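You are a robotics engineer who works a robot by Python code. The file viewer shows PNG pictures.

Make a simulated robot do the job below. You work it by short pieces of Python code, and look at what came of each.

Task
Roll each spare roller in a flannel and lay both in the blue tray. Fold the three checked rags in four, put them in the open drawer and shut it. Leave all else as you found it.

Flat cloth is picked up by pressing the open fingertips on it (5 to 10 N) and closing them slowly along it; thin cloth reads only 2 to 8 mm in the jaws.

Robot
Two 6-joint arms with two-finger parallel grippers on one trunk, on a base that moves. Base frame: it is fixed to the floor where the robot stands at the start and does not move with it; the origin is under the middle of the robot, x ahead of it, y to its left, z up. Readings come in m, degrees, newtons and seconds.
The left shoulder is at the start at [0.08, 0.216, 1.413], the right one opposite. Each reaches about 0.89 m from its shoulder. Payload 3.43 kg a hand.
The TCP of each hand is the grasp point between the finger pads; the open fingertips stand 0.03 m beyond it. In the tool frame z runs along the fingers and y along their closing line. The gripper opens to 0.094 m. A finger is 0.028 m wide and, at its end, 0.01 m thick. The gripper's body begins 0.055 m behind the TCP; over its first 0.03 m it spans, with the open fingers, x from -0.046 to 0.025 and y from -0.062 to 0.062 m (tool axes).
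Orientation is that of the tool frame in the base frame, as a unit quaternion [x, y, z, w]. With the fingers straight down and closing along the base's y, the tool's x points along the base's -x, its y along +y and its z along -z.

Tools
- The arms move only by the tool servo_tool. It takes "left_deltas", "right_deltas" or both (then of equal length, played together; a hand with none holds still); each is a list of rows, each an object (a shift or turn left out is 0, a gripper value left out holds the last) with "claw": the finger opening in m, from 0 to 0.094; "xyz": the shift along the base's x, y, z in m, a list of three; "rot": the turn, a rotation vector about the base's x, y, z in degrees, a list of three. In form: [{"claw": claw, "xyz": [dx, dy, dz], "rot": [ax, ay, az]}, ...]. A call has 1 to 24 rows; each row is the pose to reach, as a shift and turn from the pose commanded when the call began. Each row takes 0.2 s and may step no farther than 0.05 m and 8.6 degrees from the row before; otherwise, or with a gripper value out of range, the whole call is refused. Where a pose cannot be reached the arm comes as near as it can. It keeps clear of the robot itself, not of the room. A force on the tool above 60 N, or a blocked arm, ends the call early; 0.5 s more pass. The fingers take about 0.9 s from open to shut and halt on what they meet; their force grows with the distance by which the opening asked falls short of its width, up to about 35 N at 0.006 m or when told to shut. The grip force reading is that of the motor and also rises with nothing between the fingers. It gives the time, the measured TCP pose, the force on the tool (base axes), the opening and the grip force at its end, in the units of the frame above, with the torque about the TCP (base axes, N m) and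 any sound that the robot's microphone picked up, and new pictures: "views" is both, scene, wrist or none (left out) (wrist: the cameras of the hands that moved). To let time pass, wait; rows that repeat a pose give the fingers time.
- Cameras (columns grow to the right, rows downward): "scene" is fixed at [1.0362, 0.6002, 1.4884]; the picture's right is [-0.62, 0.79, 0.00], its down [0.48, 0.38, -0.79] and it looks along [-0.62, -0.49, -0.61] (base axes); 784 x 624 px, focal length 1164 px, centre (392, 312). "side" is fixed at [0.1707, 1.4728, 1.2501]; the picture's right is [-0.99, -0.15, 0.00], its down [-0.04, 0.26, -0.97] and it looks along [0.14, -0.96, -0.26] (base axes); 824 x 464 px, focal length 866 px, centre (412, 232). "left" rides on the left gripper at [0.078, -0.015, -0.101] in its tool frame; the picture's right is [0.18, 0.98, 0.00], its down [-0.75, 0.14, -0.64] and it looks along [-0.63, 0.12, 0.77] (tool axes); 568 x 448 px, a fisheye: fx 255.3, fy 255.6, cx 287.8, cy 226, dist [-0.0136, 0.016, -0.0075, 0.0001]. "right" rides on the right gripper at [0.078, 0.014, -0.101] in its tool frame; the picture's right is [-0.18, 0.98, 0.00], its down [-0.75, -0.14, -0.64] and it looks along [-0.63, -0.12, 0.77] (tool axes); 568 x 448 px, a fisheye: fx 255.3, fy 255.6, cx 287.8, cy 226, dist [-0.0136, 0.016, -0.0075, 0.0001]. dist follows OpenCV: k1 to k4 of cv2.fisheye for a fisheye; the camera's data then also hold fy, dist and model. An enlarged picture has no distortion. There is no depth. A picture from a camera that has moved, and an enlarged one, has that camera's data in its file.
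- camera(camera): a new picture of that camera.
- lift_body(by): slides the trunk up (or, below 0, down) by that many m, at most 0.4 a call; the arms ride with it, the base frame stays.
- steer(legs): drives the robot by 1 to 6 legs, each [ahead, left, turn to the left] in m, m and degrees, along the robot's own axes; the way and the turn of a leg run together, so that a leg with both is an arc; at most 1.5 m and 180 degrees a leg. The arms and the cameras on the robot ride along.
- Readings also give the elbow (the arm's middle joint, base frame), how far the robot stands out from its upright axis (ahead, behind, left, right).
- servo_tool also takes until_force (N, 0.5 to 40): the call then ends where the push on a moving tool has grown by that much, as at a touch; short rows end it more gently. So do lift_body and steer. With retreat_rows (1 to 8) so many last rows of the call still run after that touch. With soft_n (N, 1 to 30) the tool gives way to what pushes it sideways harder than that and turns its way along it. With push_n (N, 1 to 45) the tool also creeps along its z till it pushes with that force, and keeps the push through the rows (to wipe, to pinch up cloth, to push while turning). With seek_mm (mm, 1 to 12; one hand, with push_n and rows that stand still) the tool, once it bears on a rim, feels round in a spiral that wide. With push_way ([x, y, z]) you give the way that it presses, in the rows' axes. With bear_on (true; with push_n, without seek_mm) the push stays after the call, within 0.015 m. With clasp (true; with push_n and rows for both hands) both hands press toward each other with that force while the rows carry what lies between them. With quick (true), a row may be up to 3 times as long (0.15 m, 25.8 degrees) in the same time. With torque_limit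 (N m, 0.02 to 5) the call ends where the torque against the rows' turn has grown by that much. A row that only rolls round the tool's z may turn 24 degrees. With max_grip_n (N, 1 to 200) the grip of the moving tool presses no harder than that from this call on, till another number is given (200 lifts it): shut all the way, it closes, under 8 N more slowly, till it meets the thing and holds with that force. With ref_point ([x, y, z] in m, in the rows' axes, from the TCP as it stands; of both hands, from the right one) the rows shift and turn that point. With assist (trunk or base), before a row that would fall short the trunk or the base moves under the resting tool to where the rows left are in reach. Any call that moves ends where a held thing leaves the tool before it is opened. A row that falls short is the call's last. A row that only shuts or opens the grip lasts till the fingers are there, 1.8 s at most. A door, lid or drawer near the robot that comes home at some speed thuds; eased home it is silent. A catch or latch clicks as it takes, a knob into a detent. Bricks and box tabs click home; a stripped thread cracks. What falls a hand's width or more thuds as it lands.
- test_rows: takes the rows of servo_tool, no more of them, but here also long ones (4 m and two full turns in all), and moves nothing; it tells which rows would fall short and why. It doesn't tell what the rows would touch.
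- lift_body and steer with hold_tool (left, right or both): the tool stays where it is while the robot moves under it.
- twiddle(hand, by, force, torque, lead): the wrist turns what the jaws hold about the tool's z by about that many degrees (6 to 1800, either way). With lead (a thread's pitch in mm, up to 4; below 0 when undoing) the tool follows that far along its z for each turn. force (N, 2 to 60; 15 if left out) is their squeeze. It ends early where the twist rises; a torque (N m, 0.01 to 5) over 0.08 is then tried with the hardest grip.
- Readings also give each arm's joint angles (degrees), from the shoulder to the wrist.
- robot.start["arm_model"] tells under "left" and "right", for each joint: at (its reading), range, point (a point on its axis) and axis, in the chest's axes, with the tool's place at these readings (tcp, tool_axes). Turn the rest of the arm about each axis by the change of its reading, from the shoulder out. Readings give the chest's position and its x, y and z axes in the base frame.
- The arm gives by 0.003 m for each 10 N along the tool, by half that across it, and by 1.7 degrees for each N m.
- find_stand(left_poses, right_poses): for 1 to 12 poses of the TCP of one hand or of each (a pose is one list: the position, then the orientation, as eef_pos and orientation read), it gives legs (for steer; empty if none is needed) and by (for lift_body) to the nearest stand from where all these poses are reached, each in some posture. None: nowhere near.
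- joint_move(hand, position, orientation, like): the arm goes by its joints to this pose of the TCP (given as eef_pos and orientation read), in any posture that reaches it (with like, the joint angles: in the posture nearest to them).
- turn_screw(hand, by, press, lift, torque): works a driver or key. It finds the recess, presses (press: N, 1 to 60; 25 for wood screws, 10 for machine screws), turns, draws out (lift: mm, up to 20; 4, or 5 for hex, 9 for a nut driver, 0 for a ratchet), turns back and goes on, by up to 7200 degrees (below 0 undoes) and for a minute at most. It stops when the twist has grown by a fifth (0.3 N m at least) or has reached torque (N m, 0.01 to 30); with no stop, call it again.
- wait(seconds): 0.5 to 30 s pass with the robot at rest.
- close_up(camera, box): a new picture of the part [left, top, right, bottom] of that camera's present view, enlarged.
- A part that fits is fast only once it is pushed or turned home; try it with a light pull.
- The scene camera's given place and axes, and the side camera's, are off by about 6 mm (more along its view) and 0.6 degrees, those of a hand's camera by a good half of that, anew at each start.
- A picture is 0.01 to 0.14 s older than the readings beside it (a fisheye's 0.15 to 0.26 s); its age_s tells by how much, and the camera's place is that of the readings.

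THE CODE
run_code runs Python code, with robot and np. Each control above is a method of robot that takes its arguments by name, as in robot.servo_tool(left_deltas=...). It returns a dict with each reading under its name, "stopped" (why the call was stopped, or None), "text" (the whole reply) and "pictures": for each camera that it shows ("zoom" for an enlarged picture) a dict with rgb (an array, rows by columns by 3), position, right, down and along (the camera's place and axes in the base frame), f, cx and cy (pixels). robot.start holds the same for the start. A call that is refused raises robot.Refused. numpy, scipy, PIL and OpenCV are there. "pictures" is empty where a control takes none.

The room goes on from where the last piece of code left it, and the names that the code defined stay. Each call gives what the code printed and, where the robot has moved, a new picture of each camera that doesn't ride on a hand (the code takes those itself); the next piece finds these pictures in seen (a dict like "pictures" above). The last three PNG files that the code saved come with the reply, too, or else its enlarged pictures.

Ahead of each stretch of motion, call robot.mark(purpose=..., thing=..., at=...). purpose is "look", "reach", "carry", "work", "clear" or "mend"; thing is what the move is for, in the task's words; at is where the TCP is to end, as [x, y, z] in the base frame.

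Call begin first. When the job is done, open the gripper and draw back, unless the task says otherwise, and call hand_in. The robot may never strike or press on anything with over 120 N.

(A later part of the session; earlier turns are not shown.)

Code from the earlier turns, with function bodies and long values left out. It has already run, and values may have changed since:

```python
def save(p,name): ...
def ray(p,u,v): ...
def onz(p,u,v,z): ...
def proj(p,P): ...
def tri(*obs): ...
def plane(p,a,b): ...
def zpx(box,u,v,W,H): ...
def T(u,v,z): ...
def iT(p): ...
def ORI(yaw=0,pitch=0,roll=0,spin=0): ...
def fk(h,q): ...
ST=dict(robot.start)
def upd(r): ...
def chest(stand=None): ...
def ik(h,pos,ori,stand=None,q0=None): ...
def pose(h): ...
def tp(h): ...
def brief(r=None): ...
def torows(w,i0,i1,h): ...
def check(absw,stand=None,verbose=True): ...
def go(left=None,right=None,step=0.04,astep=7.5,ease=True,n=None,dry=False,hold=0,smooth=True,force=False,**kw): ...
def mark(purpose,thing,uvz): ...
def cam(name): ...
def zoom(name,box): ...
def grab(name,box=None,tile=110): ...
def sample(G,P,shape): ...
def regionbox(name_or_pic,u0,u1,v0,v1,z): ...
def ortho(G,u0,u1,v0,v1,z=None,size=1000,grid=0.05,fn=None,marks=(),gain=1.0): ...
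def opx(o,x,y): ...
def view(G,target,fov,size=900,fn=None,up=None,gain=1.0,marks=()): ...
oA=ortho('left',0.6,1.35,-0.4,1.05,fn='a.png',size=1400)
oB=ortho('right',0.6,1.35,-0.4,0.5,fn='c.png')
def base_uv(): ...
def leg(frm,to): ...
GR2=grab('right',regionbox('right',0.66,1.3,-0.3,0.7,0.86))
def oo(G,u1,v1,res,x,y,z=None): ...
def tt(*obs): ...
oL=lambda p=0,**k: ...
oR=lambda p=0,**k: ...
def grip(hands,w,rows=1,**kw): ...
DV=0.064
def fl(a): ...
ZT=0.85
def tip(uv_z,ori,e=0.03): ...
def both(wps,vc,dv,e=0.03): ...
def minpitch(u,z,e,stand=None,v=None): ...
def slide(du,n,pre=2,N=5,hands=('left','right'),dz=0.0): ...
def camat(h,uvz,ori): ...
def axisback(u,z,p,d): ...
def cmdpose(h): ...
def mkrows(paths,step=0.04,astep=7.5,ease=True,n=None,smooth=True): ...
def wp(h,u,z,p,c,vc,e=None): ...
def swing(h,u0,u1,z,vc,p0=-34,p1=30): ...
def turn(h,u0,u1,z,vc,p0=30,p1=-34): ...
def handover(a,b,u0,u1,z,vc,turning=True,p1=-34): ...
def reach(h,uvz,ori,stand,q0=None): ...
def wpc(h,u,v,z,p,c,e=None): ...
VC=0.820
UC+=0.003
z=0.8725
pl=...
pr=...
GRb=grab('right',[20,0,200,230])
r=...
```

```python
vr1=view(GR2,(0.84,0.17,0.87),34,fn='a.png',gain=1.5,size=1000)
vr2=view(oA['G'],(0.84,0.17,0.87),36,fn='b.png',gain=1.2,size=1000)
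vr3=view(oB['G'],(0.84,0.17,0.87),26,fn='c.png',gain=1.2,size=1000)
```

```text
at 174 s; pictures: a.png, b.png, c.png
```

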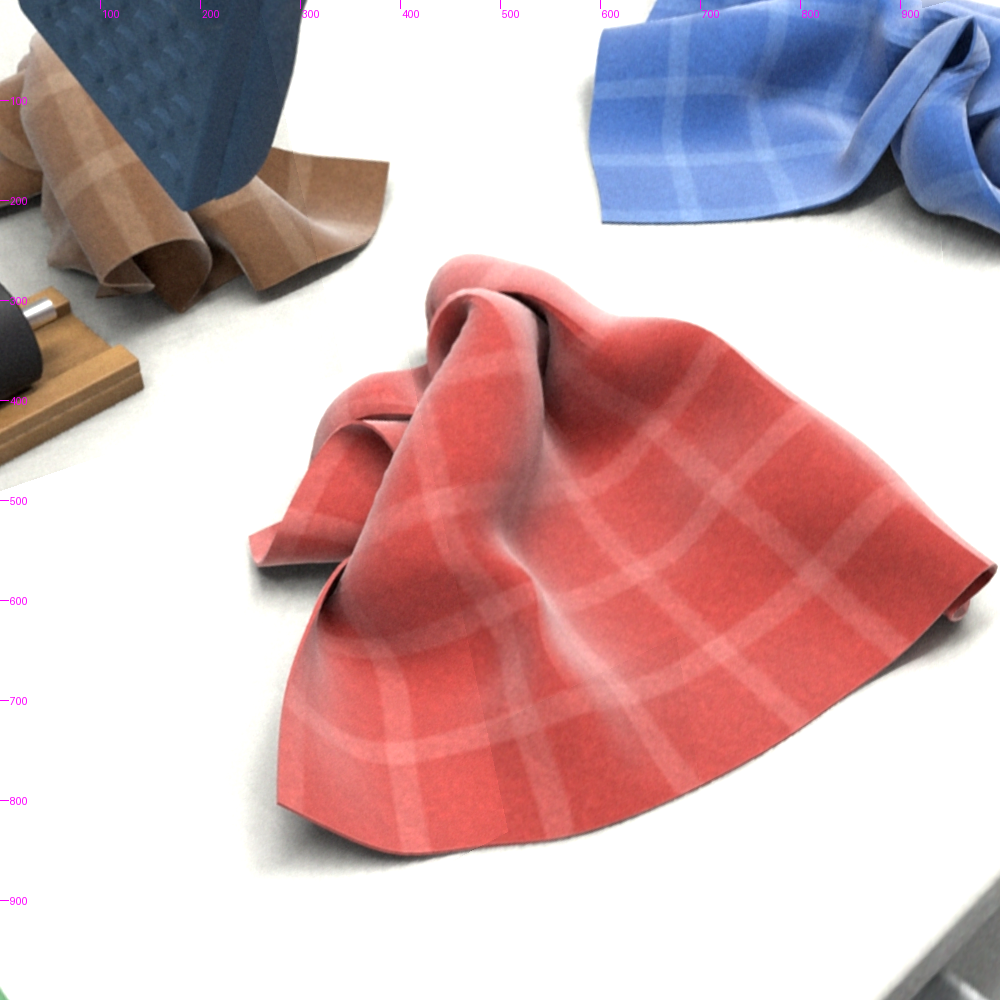

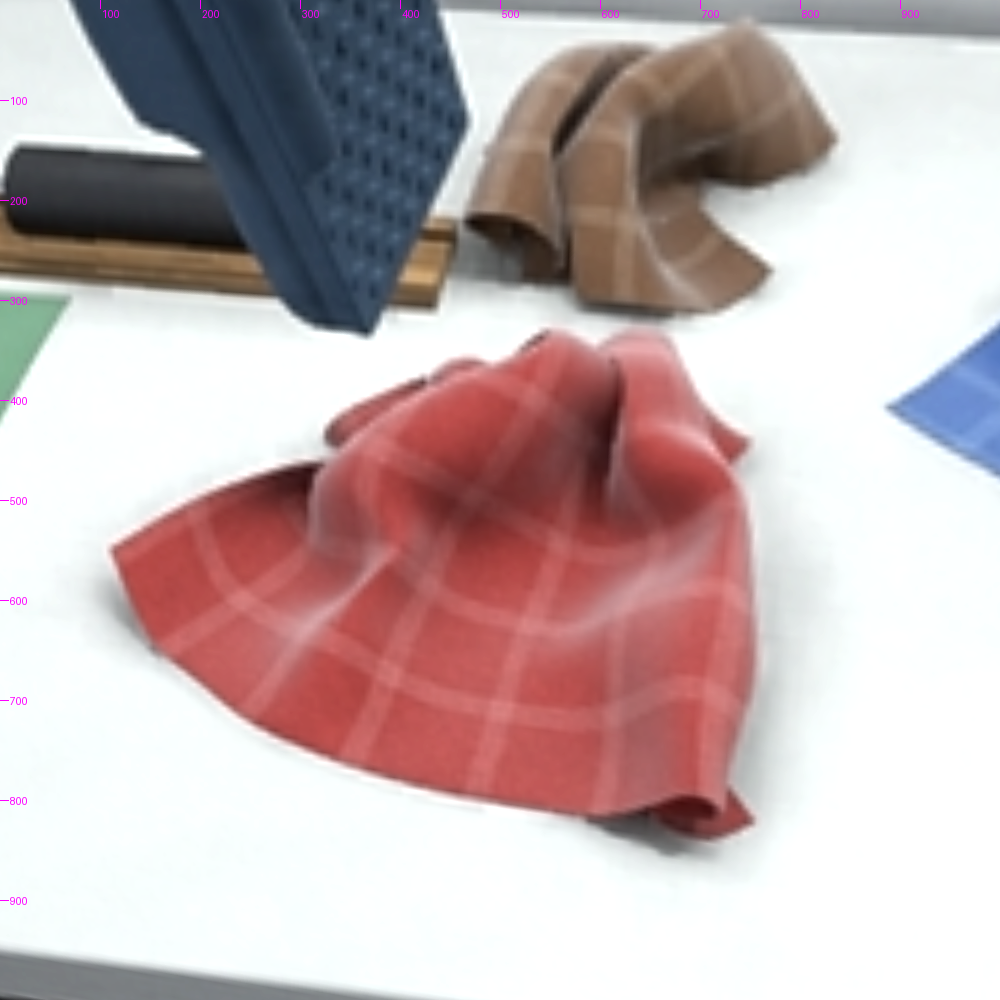

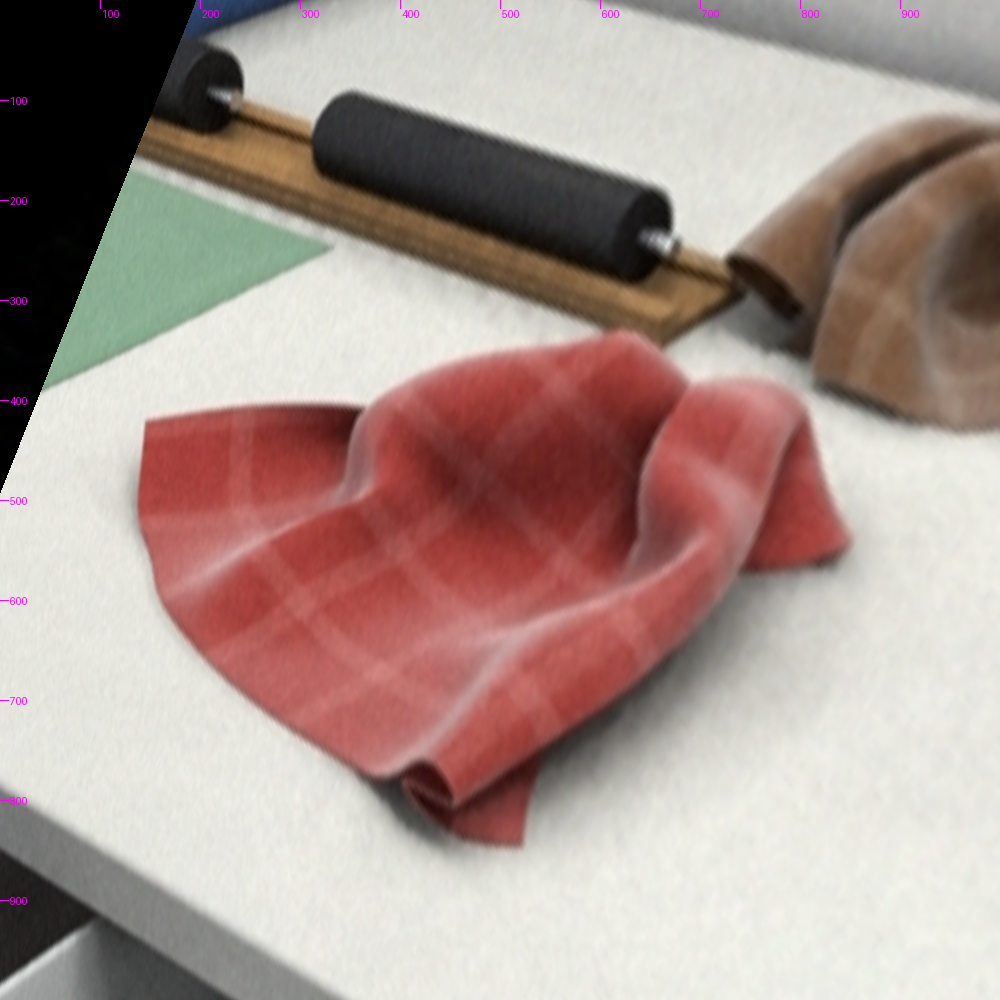

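```python
print('A',tt((vr1,277,803),(vr2,111,549),(vr3,146,421)))
print('A near edge s1',tt((vr1,415,855),(vr2,160,647),(vr3,140,520)))
print('near edge s2',tt((vr1,558,838),(vr2,253,712),(vr3,166,600)))
print('near edge s3',tt((vr1,688,790),(vr2,352,760),(vr3,215,662)))
print('near edge s4',tt((vr1,800,725),(vr2,475,795),(vr3,290,722)))
print('near edge s5',tt((vr1,897,655),(vr2,605,814),(vr3,372,775)))
print('A left edge s1',tt((vr2,195,497),(vr3,243,406)))
print('B',tt((vr2,753,824),(vr3,522,846)))
print('B fold low',tt((vr2,705,840),(vr3,460,836)))
print('fold top',tt((vr1,996,568),(vr2,690,797),(vr3,425,760)))
print('B side edge',tt((vr2,728,789),(vr3,538,763)))
vb1=view(GR2,(0.92,-0.10,0.87),24,fn='a.png',gain=1.5,size=1000)
vb2=view(oA['G'],(0.92,-0.10,0.87),30,fn='b.png',gain=1.2,size=1000)
vb3=view(oB['G'],(0.92,-0.10,0.87),28,fn='c.png',gain=1.2,size=1000)
```

```text
A (array([0.7973, 0.2927, 0.8733]), array([0.0017, 0.0043, 0.0032]))
A near edge s1 (array([0.7708, 0.27  , 0.8558]), array([0.0019, 0.0045, 0.004 ]))
near edge s2 (array([0.751 , 0.2355, 0.85  ]), array([0.0016, 0.0031, 0.0028]))
near edge s3 (array([0.7363, 0.1993, 0.8507]), array([0.0018, 0.004 , 0.0034]))
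near edge s4 (array([0.7282, 0.1598, 0.8516]), array([0.0016, 0.0039, 0.0032]))
near edge s5 (array([0.7227, 0.1212, 0.8555]), array([0.001 , 0.0026, 0.0019]))
A left edge s1 (array([0.8312, 0.2778, 0.8686]), array([0.0013, 0.0013]))
B (array([0.7345, 0.0776, 0.8442]), array([0.0027, 0.0027]))
B fold low (array([0.7257, 0.0921, 0.8456]), array([0.0028, 0.0028]))
fold top (array([0.7135, 0.0952, 0.8801]), array([0.0024, 0.0047, 0.0033]))
B side edge (array([0.7445, 0.0851, 0.8567]), array([0.0087, 0.0087]))
at 174 s; pictures: a.png, b.png, c.png
```

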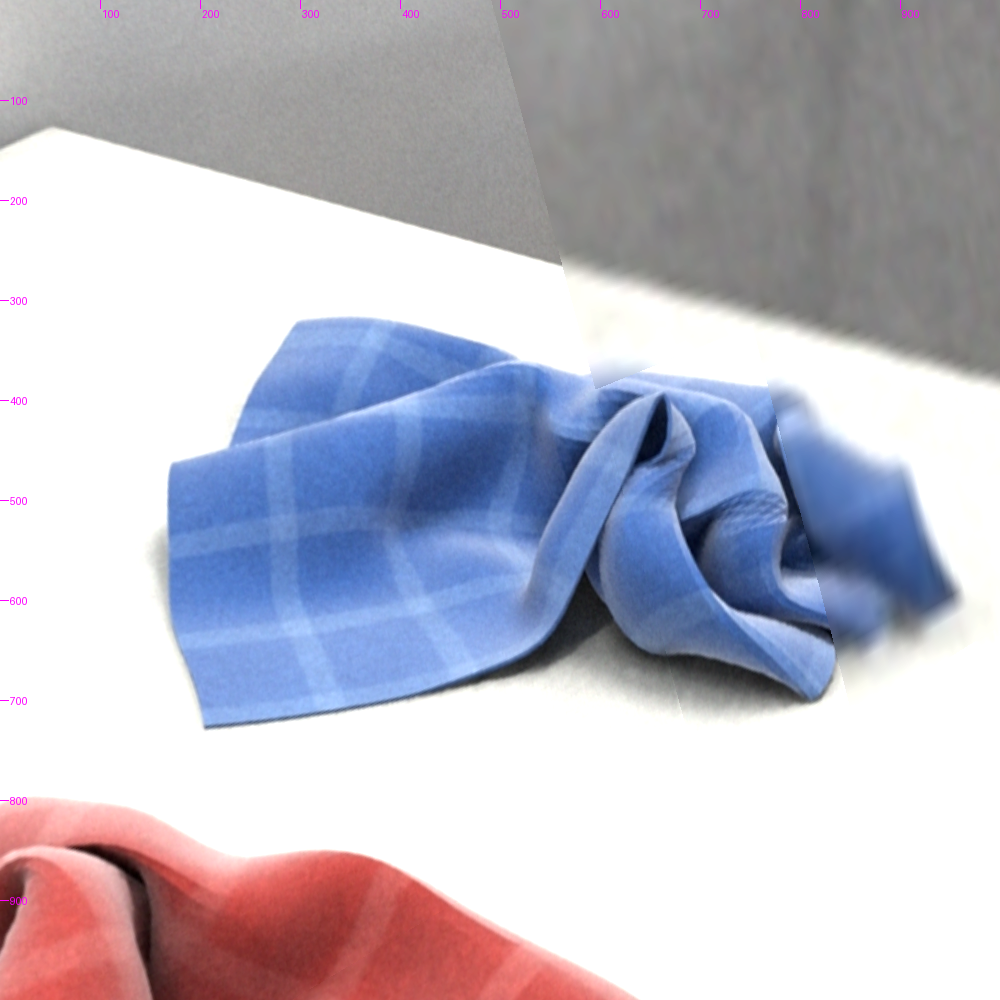

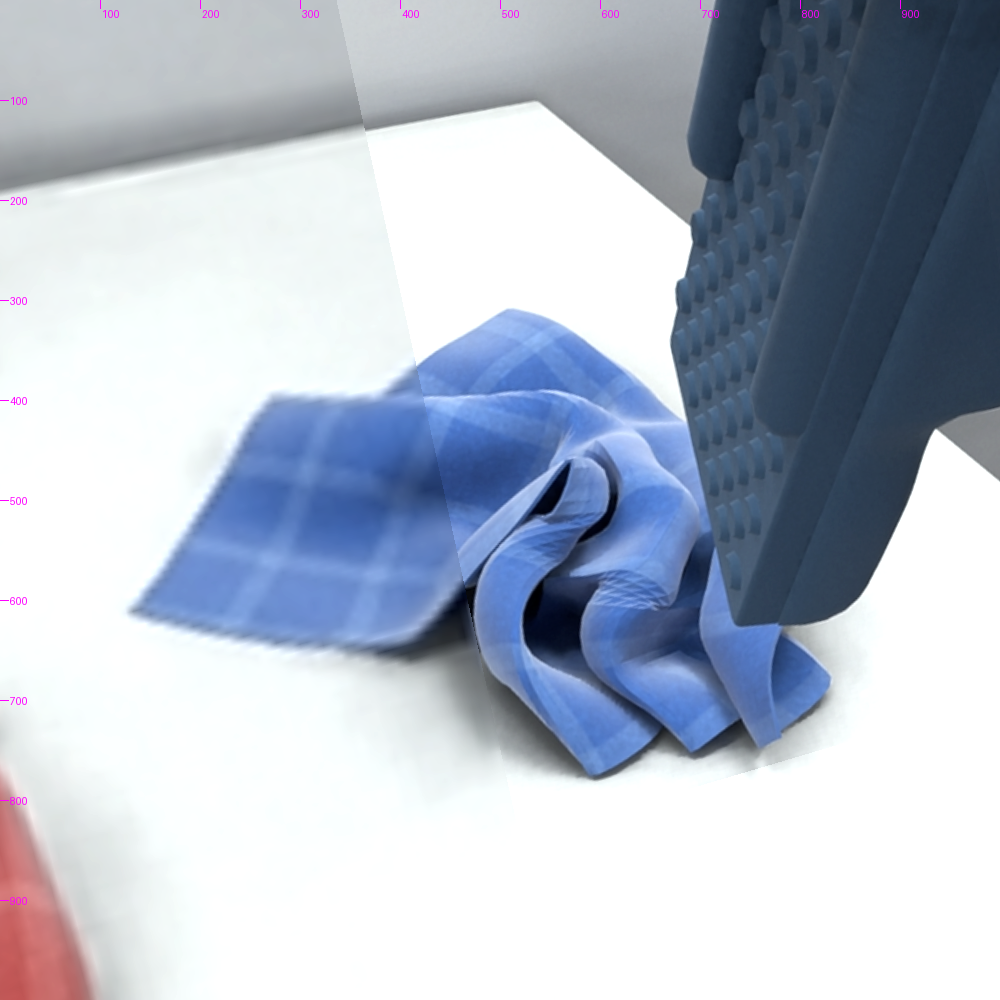

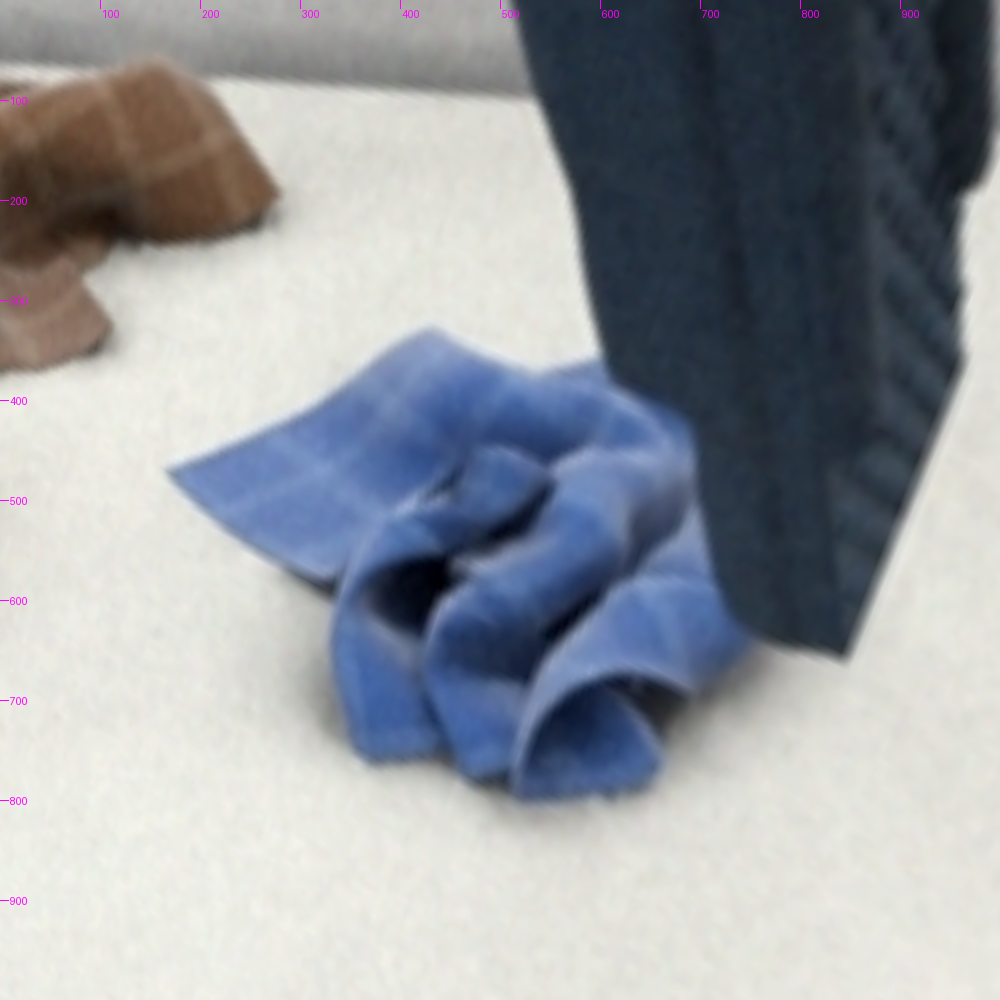

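```python
mark('reach','red checked rag',(0.78,0.33,0.92))
r=upd(robot.lift_body(by=0.058))
r=upd(robot.steer(legs=[leg(base_uv(),(0.37,0.53,0))]));print(r['stopped'],base_uv())
oA_=ORI(yaw=-72,pitch=45,spin=-90)
pl=[((0.87,0.52,1.02),ORI(yaw=-35,pitch=22,spin=-90),0.04),(tip((0.785,0.33,0.905),oA_),oA_,0.04)]
pr=[((0.77,0.14,1.03),ORI(pitch=6,spin=60),0.03),((0.745,0.055,0.965),oR(0),0.03)]
r=go(left=pl,right=pr,step=0.04);brief(r)
save(cam('left'),'l.png');save(cam('right'),'r.png')
vB=view('right',(0.745,0.09,0.86),44,fn='a.png',gain=1.3,size=900)
```

```text
None [ 0.365   0.5295 -0.1   ]
left uvz [0.7792 0.3512 0.9251] z [ 0.22 -0.67 -0.71] y [ 0.22 -0.67  0.71] open 0.0403 grip 0.1 F [ 1.1 -0.3 -2.3] q [-41.8, 6.0, 0.0, 77.5, 29.0, -46.6, -133.2]
right uvz [0.7465 0.0557 0.9646] z [-0.  0. -1.] y [-1. -0.  0.] open 0.0313 grip 0.1 F [ 2.2  1.4 -1.9] q [40.7, 6.7, 0.0, 94.6, -0.1, -101.3, -130.9]
chest [0.3666 0.5314 1.4995] head 16.2 t 180.4
  > left joints allow a turn about the tool's z of: [40.0, -300.0]
  > right joints allow a turn about the tool's z of: [300.0, -40.0]
at 180 s; pictures: scene, side, l.png, r.png, a.png
```

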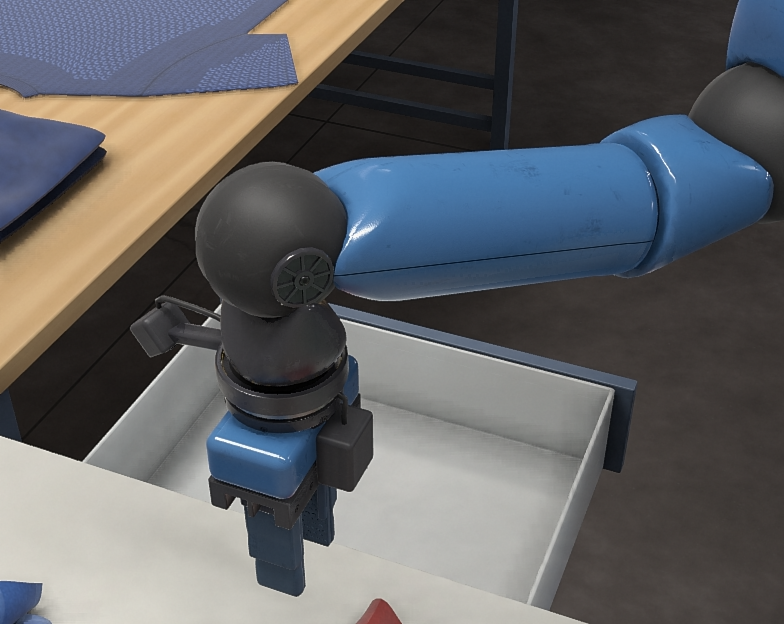

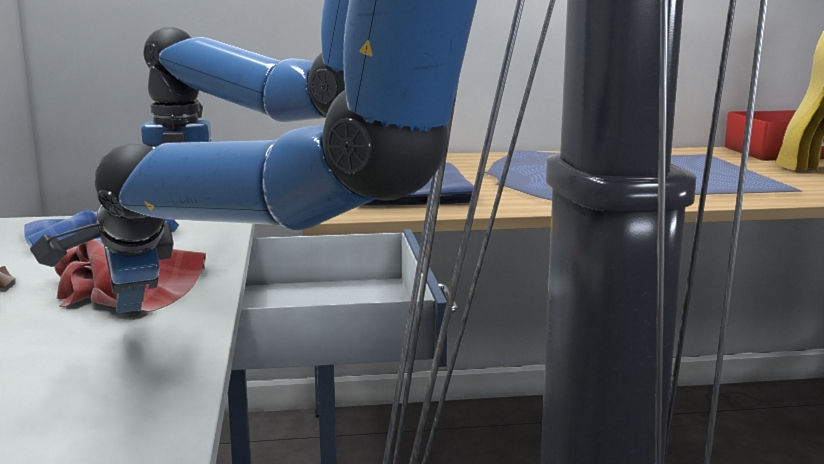

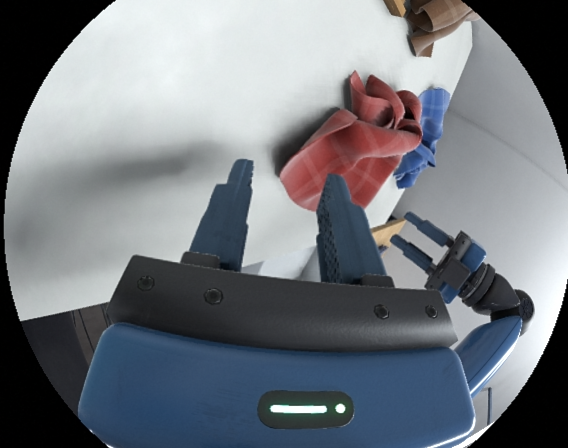

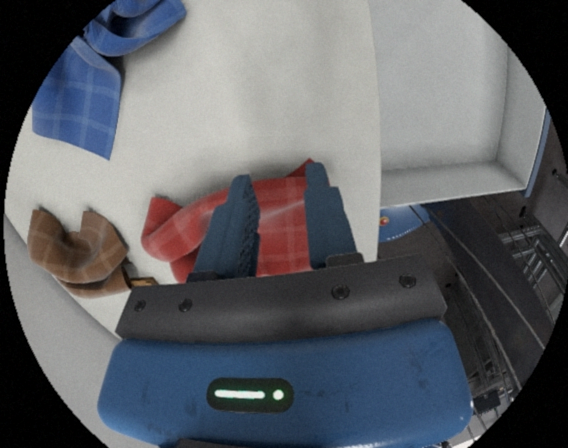

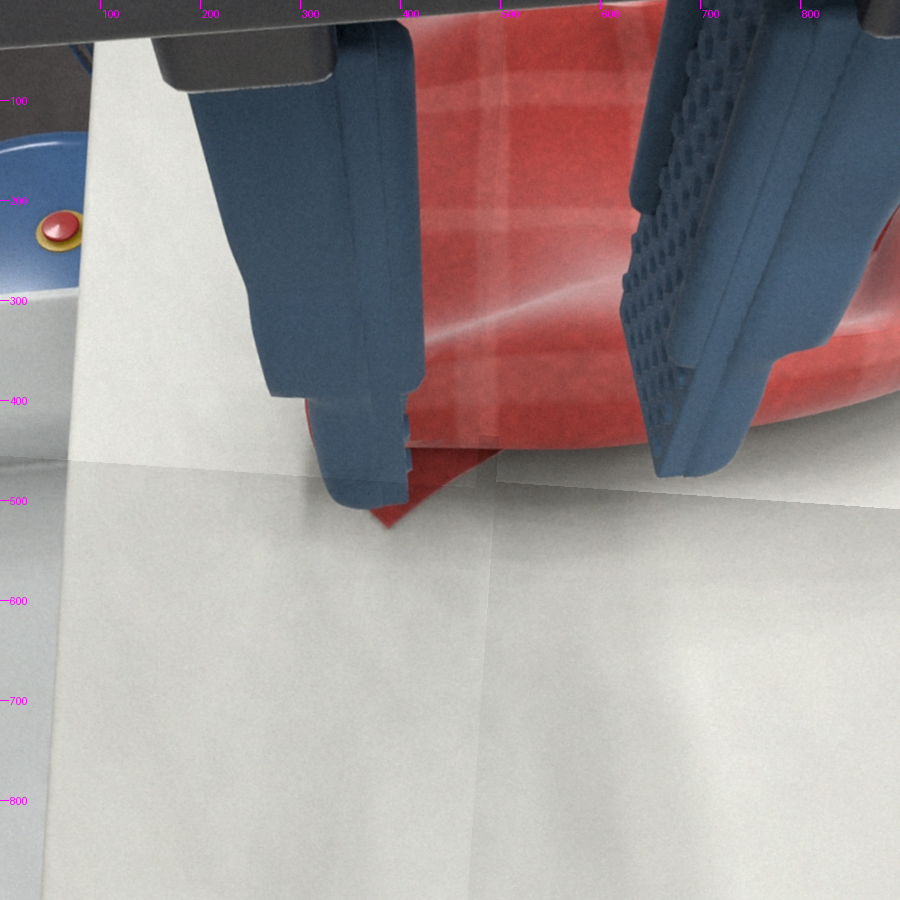

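```python
vA2=view('left',(0.79,0.27,0.865),44,fn='a.png',gain=1.1,size=900,marks=[(0.7973,0.2927,0.8733),(0.7708,0.27,0.8558),(0.8312,0.2778,0.8686)])
print('B',tt((vB,389,528),(vr2,753,824),(vr3,522,846)))
GRblue=grab('right',[10,0,210,310])
v=view(GRblue,(0.92,-0.08,0.86),56,fn='b.png',gain=1.4,up=(1,0,0))
v=view(GRblue,(1.08,0.13,0.87),30,fn='c.png',gain=1.4)
```

```text
B (array([0.7315, 0.0775, 0.8476]), array([0.0017, 0.0025, 0.0036]))
at 180 s; pictures: a.png, b.png, c.png
```

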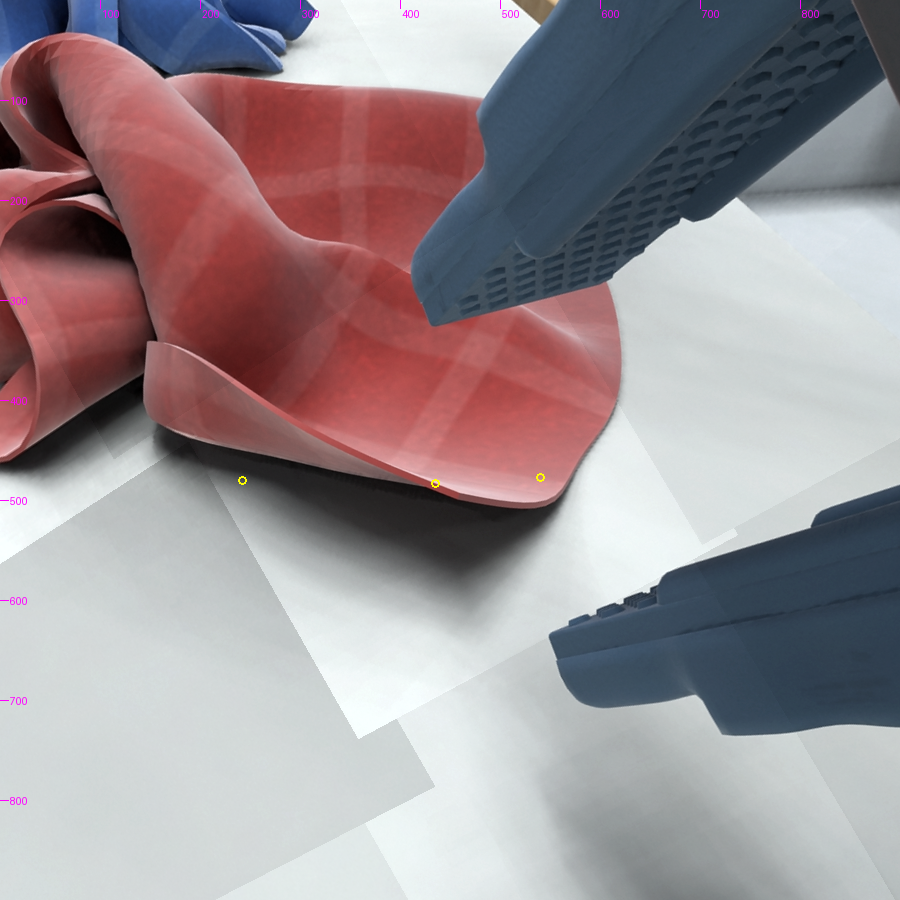

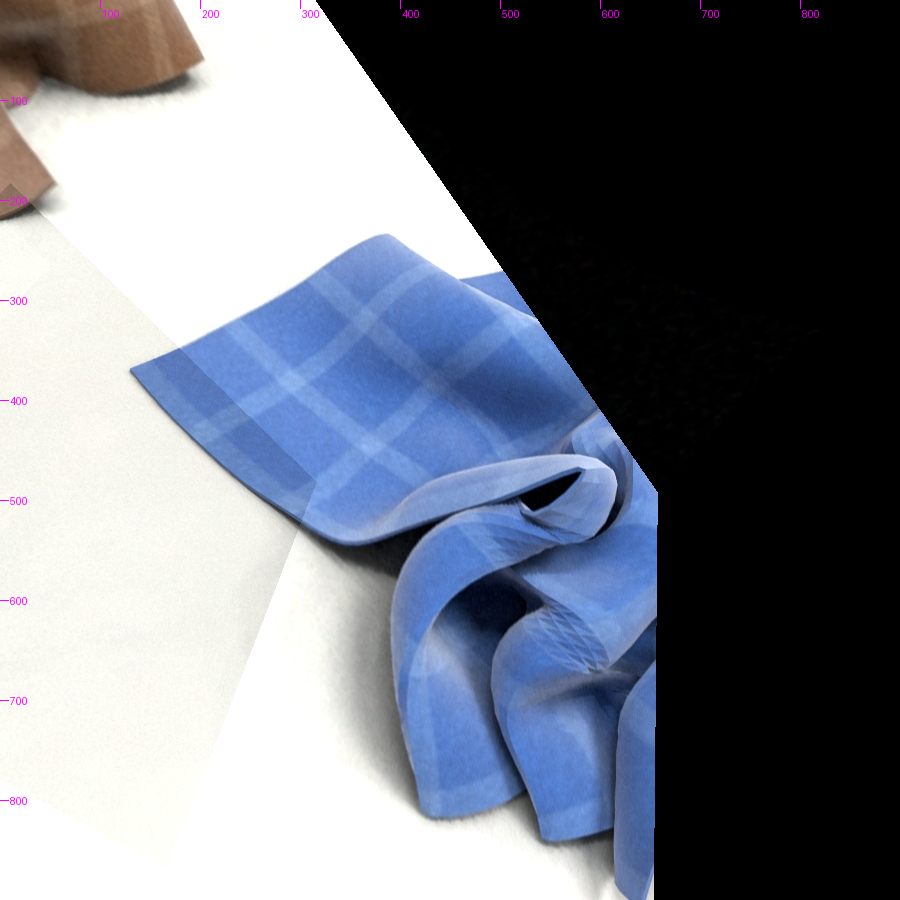

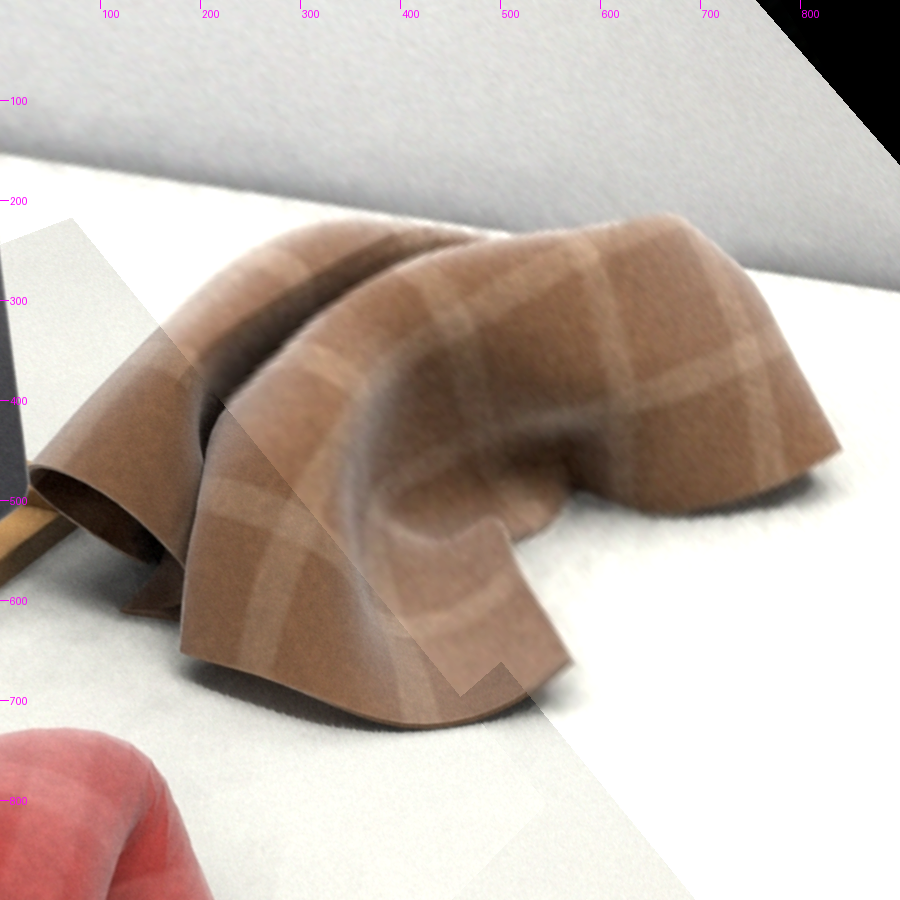

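```python
A,e=tt((vA2,460,497),(vr1,277,803),(vr2,111,549));print(A,e)
print(tt((vA2,460,497),(vr2,111,549)),tt((vA2,565,488),(vr2,160,647)))
def frame(o): return iT(o.apply([0,0,1])),iT(o.apply([0,1,0]))
f,y=frame(oA_);up=y if y[2]>0 else -y
dh=np.array([f[0],f[1],0]);dh/=np.linalg.norm(dh)
# lower finger's inner tip edge: 0.022 m in from the corner, 9.5 mm over the table
low=np.array([A[0],A[1],0])+0.020*dh;low[2]=ZT+0.0095
W=0.03
ctr=low+up*W/2
print('low',low,'ctr',ctr)
mark('reach','red checked rag',tip(ctr,oA_))
r=go(left=[(tip(ctr-dh*0.035+[0,0,0.004],oA_),oA_,W),(tip(ctr,oA_),oA_,W)],step=0.015);brief(r)
v=view('left',low,44,fn='a.png',gain=1.1,size=900)
```

```text
[0.7944 0.2946 0.8741] [0.0026 0.0035 0.0012]
(array([0.7942, 0.2965, 0.8731]), array([0.0008, 0.0008])) (array([0.7676, 0.2743, 0.8562]), array([0.0009, 0.0009]))
low [0.8006 0.2756 0.8595] ctr [0.8038 0.2655 0.8701]
left uvz [0.7982 0.2857 0.8914] z [ 0.22 -0.67 -0.71] y [ 0.22 -0.68  0.7 ] open 0.0304 grip 0.1 F [ 0.9  1.8 -2.3] q [-46.4, 19.3, 0.0, 52.8, 32.3, -34.5, -136.2]
right uvz [0.7465 0.0559 0.9646] z [-0. -0. -1.] y [-1. -0.  0.] open 0.0313 grip 0.1 F [ 2.  1. -2.] q [40.6, 6.6, 0.0, 94.7, -0.1, -101.3, -130.8]
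chest [0.3667 0.5312 1.4995] head 16.2 t 182.0
  > left joints allow a turn about the tool's z of: [30.0, -310.0]
at 182 s; pictures: scene, side, a.png
```

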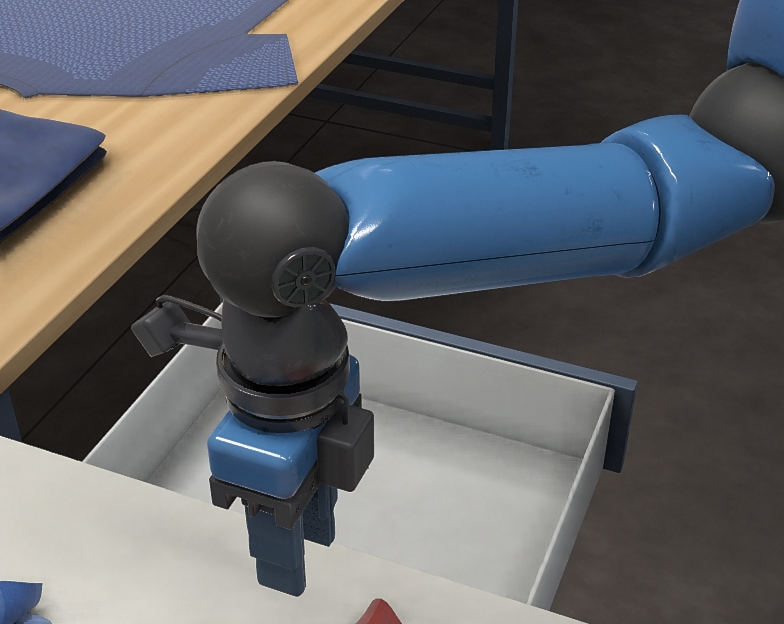

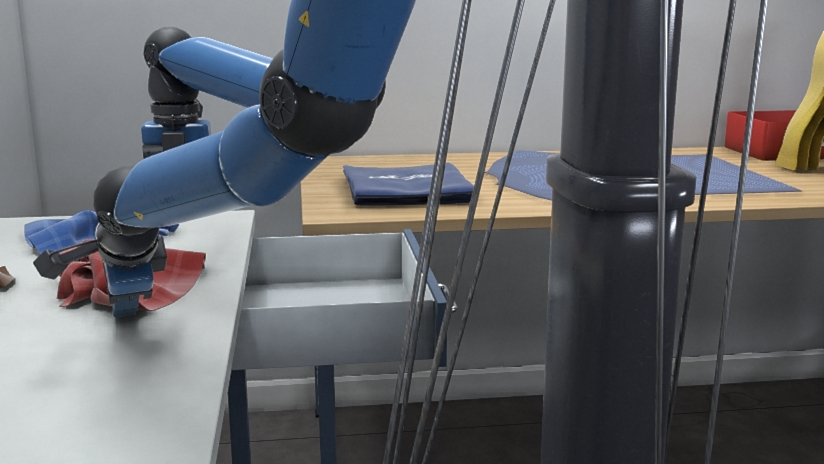

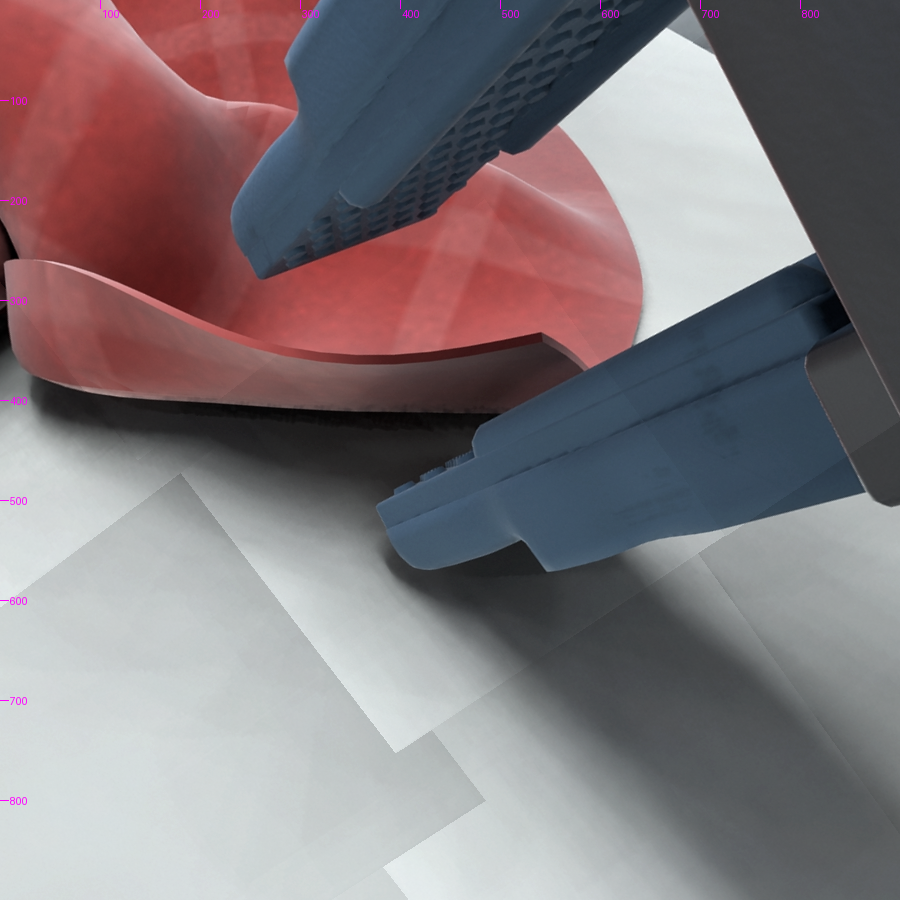

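```python
p=tp('left')
r=go(left=[(p-up*(W/2-0.002),None,0.0)],n=2,hold=3,max_grip_n=25);brief(r)
oh=ORI(yaw=-35,pitch=40,spin=-90)
pl=[(tip((0.795,0.30,0.93),oA_),oA_,None),(tip((0.79,0.34,1.08),ORI(yaw=-55,pitch=42,spin=-90)),ORI(yaw=-55,pitch=42,spin=-90),None),(tip((0.78,0.38,1.21),oh),oh,None)]
pr=[((0.746,0.06,0.975),ORI(roll=4,spin=90),0.04),((0.75,0.10,0.99),ORI(roll=20,spin=90),None),((0.76,0.17,0.99),ORI(roll=35,spin=90),None)]
mark('work','red checked rag',pl[-1][0])
r=go(left=pl,right=pr,step=0.035);brief(r)
save(cam('right'),'r.png');save(zoom('side',[0,0,330,400]),'s.png')
```

```text
left uvz [0.7951 0.2945 0.8824] z [ 0.22 -0.67 -0.71] y [ 0.22 -0.67  0.71] open 0.002 grip 34.9 F [ 1.3 -0.4 -1.5] q [-45.9, 18.5, 0.0, 52.2, 34.0, -33.6, -138.3]
right uvz [0.7463 0.0562 0.9649] z [-0. -0. -1.] y [-1. -0.  0.] open 0.0313 grip 0.0 F [ 1.9  1.1 -1.8] q [40.6, 6.6, 0.0, 94.7, -0.1, -101.3, -130.8]
chest [0.3663 0.5316 1.4995] head 16.2 t 183.5
  > left joints allow a turn about the tool's z of: [30.0, -310.0]
right rows 12 maxerr 14.6 bad [np.int64(8), np.int64(9), np.int64(10), np.int64(11), np.int64(12)] qmin [  39.9    6.7    0.    91.5   -0.1 -115.  -131.2] qmax [  43.1   10.     0.    94.8   30.5 -101.3 -119.9] maxdq 3.7
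Traceback (most recent call last):
  File "code56", line 7, in <module>
    r=go(left=pl,right=pr,step=0.035);brief(r)
  File "code5", line 62, in go
    if bad>3 and not force: raise RuntimeError('path not reachable')
                            ^^^^^^^^^^^^^^^^^^^^^^^^^^^^^^^^^^^^^^^^
RuntimeError: path not reachable
at 183 s; pictures: scene, side
```

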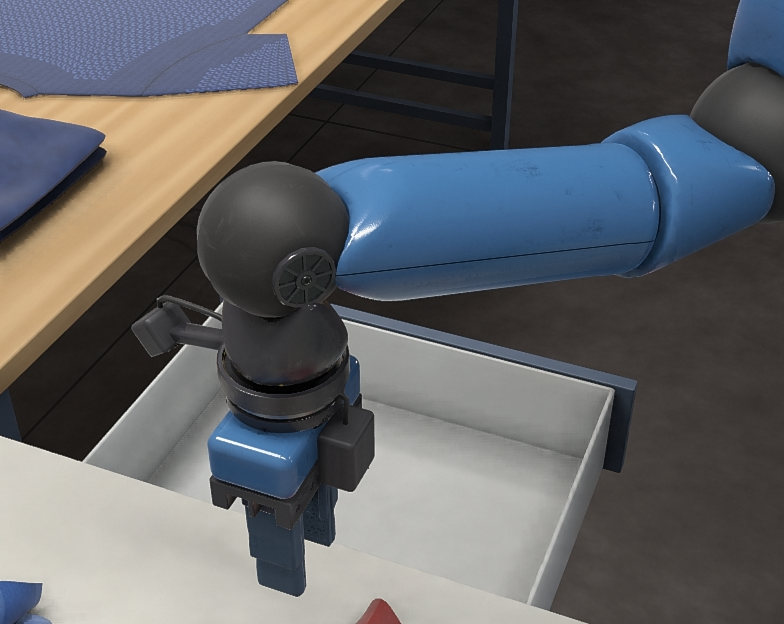

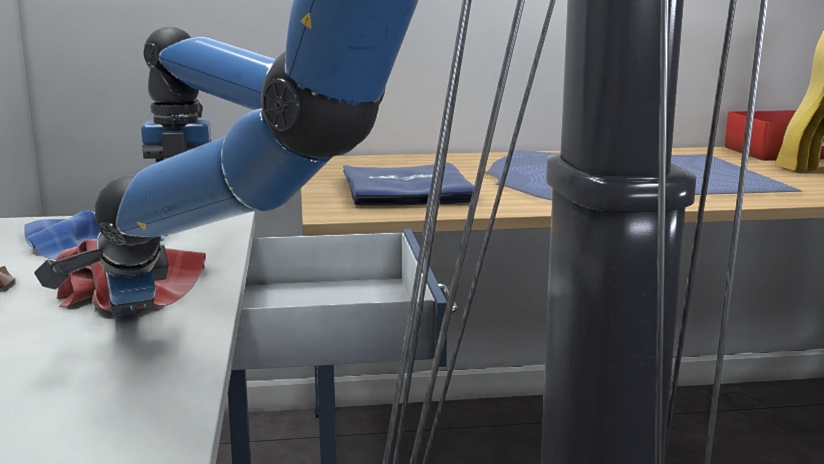

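```python
pr=[((0.745,0.062,0.972),ORI(roll=3,pitch=3,spin=90),0.04),((0.735,0.11,0.98),ORI(roll=18,pitch=14,spin=90),None),((0.73,0.20,0.985),ORI(roll=35,pitch=22,spin=90),None)]
mark('work','red checked rag',pl[-1][0])
r=go(left=pl,right=pr,step=0.035);brief(r)
save(cam('right'),'r.png');save(zoom('side',[0,0,330,400]),'s.png')
```

```text
left uvz [0.7634 0.3917 1.2334] z [ 0.53 -0.37 -0.76] y [ 0.63 -0.44  0.64] open 0.002 grip 21.0 F [ 1.1 -1.5 -3.6] q [-53.1, 14.8, 0.0, 128.3, -12.0, -104.1, -78.8]
right uvz [0.7295 0.2001 0.9849] z [ 0.38  0.53 -0.76] y [-0.93  0.22 -0.31] open 0.0403 grip 0.1 F [ 0.7  1.9 -1.3] q [47.2, -8.1, 0.0, 105.7, 40.9, -103.6, -122.2]
chest [0.3664 0.5315 1.4995] head 16.2 t 186.3
  > left joints allow a turn about the tool's z of: [90.0, -250.0]
  > right joints allow a turn about the tool's z of: [290.0, -50.0]
at 187 s; pictures: scene, side, r.png, s.png
```

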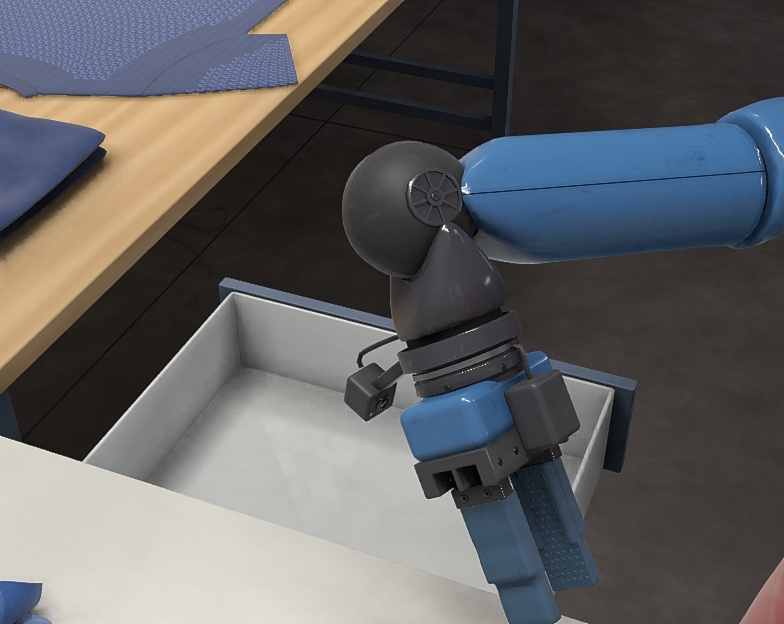

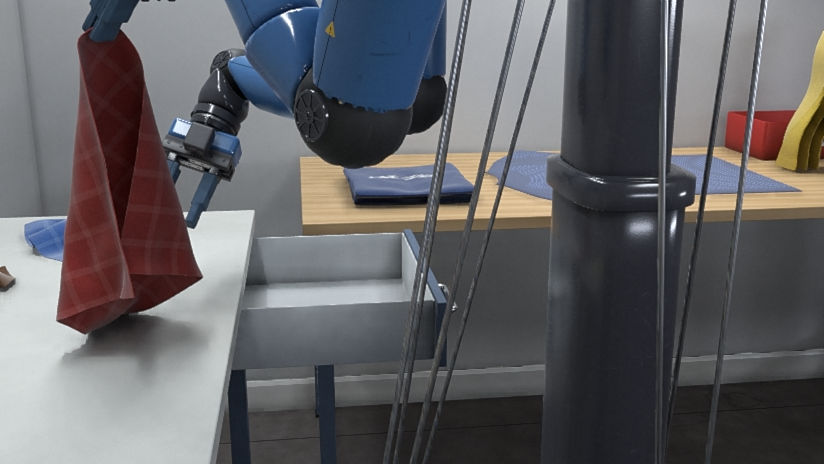

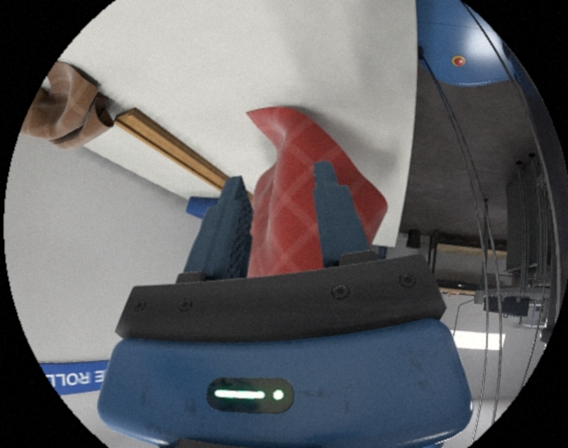

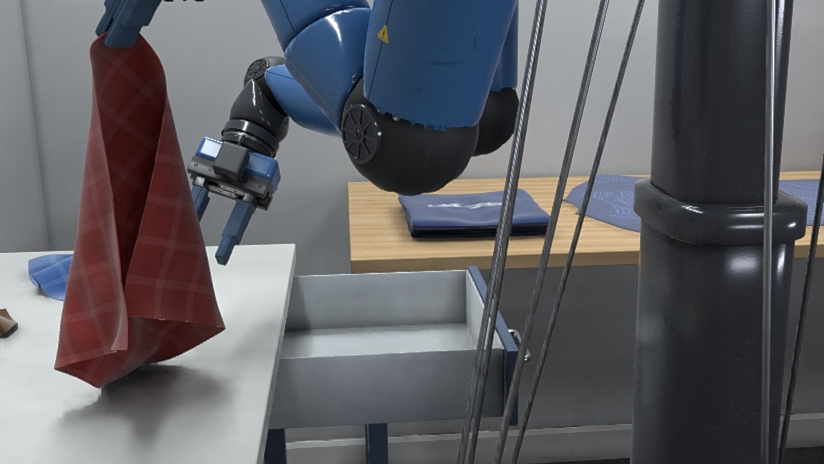

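```python
vs=view('side',(0.77,0.38,0.95),14,fn='a.png',gain=1.9,size=1000)
vrr=view('right',(0.77,0.38,0.92),56,fn='b.png',gain=1.3,size=1000)
vl=view('left',(0.77,0.40,0.93),50,fn='c.png',gain=1.3,size=900)
```

```text
at 192 s; pictures: a.png, b.png, c.png
```

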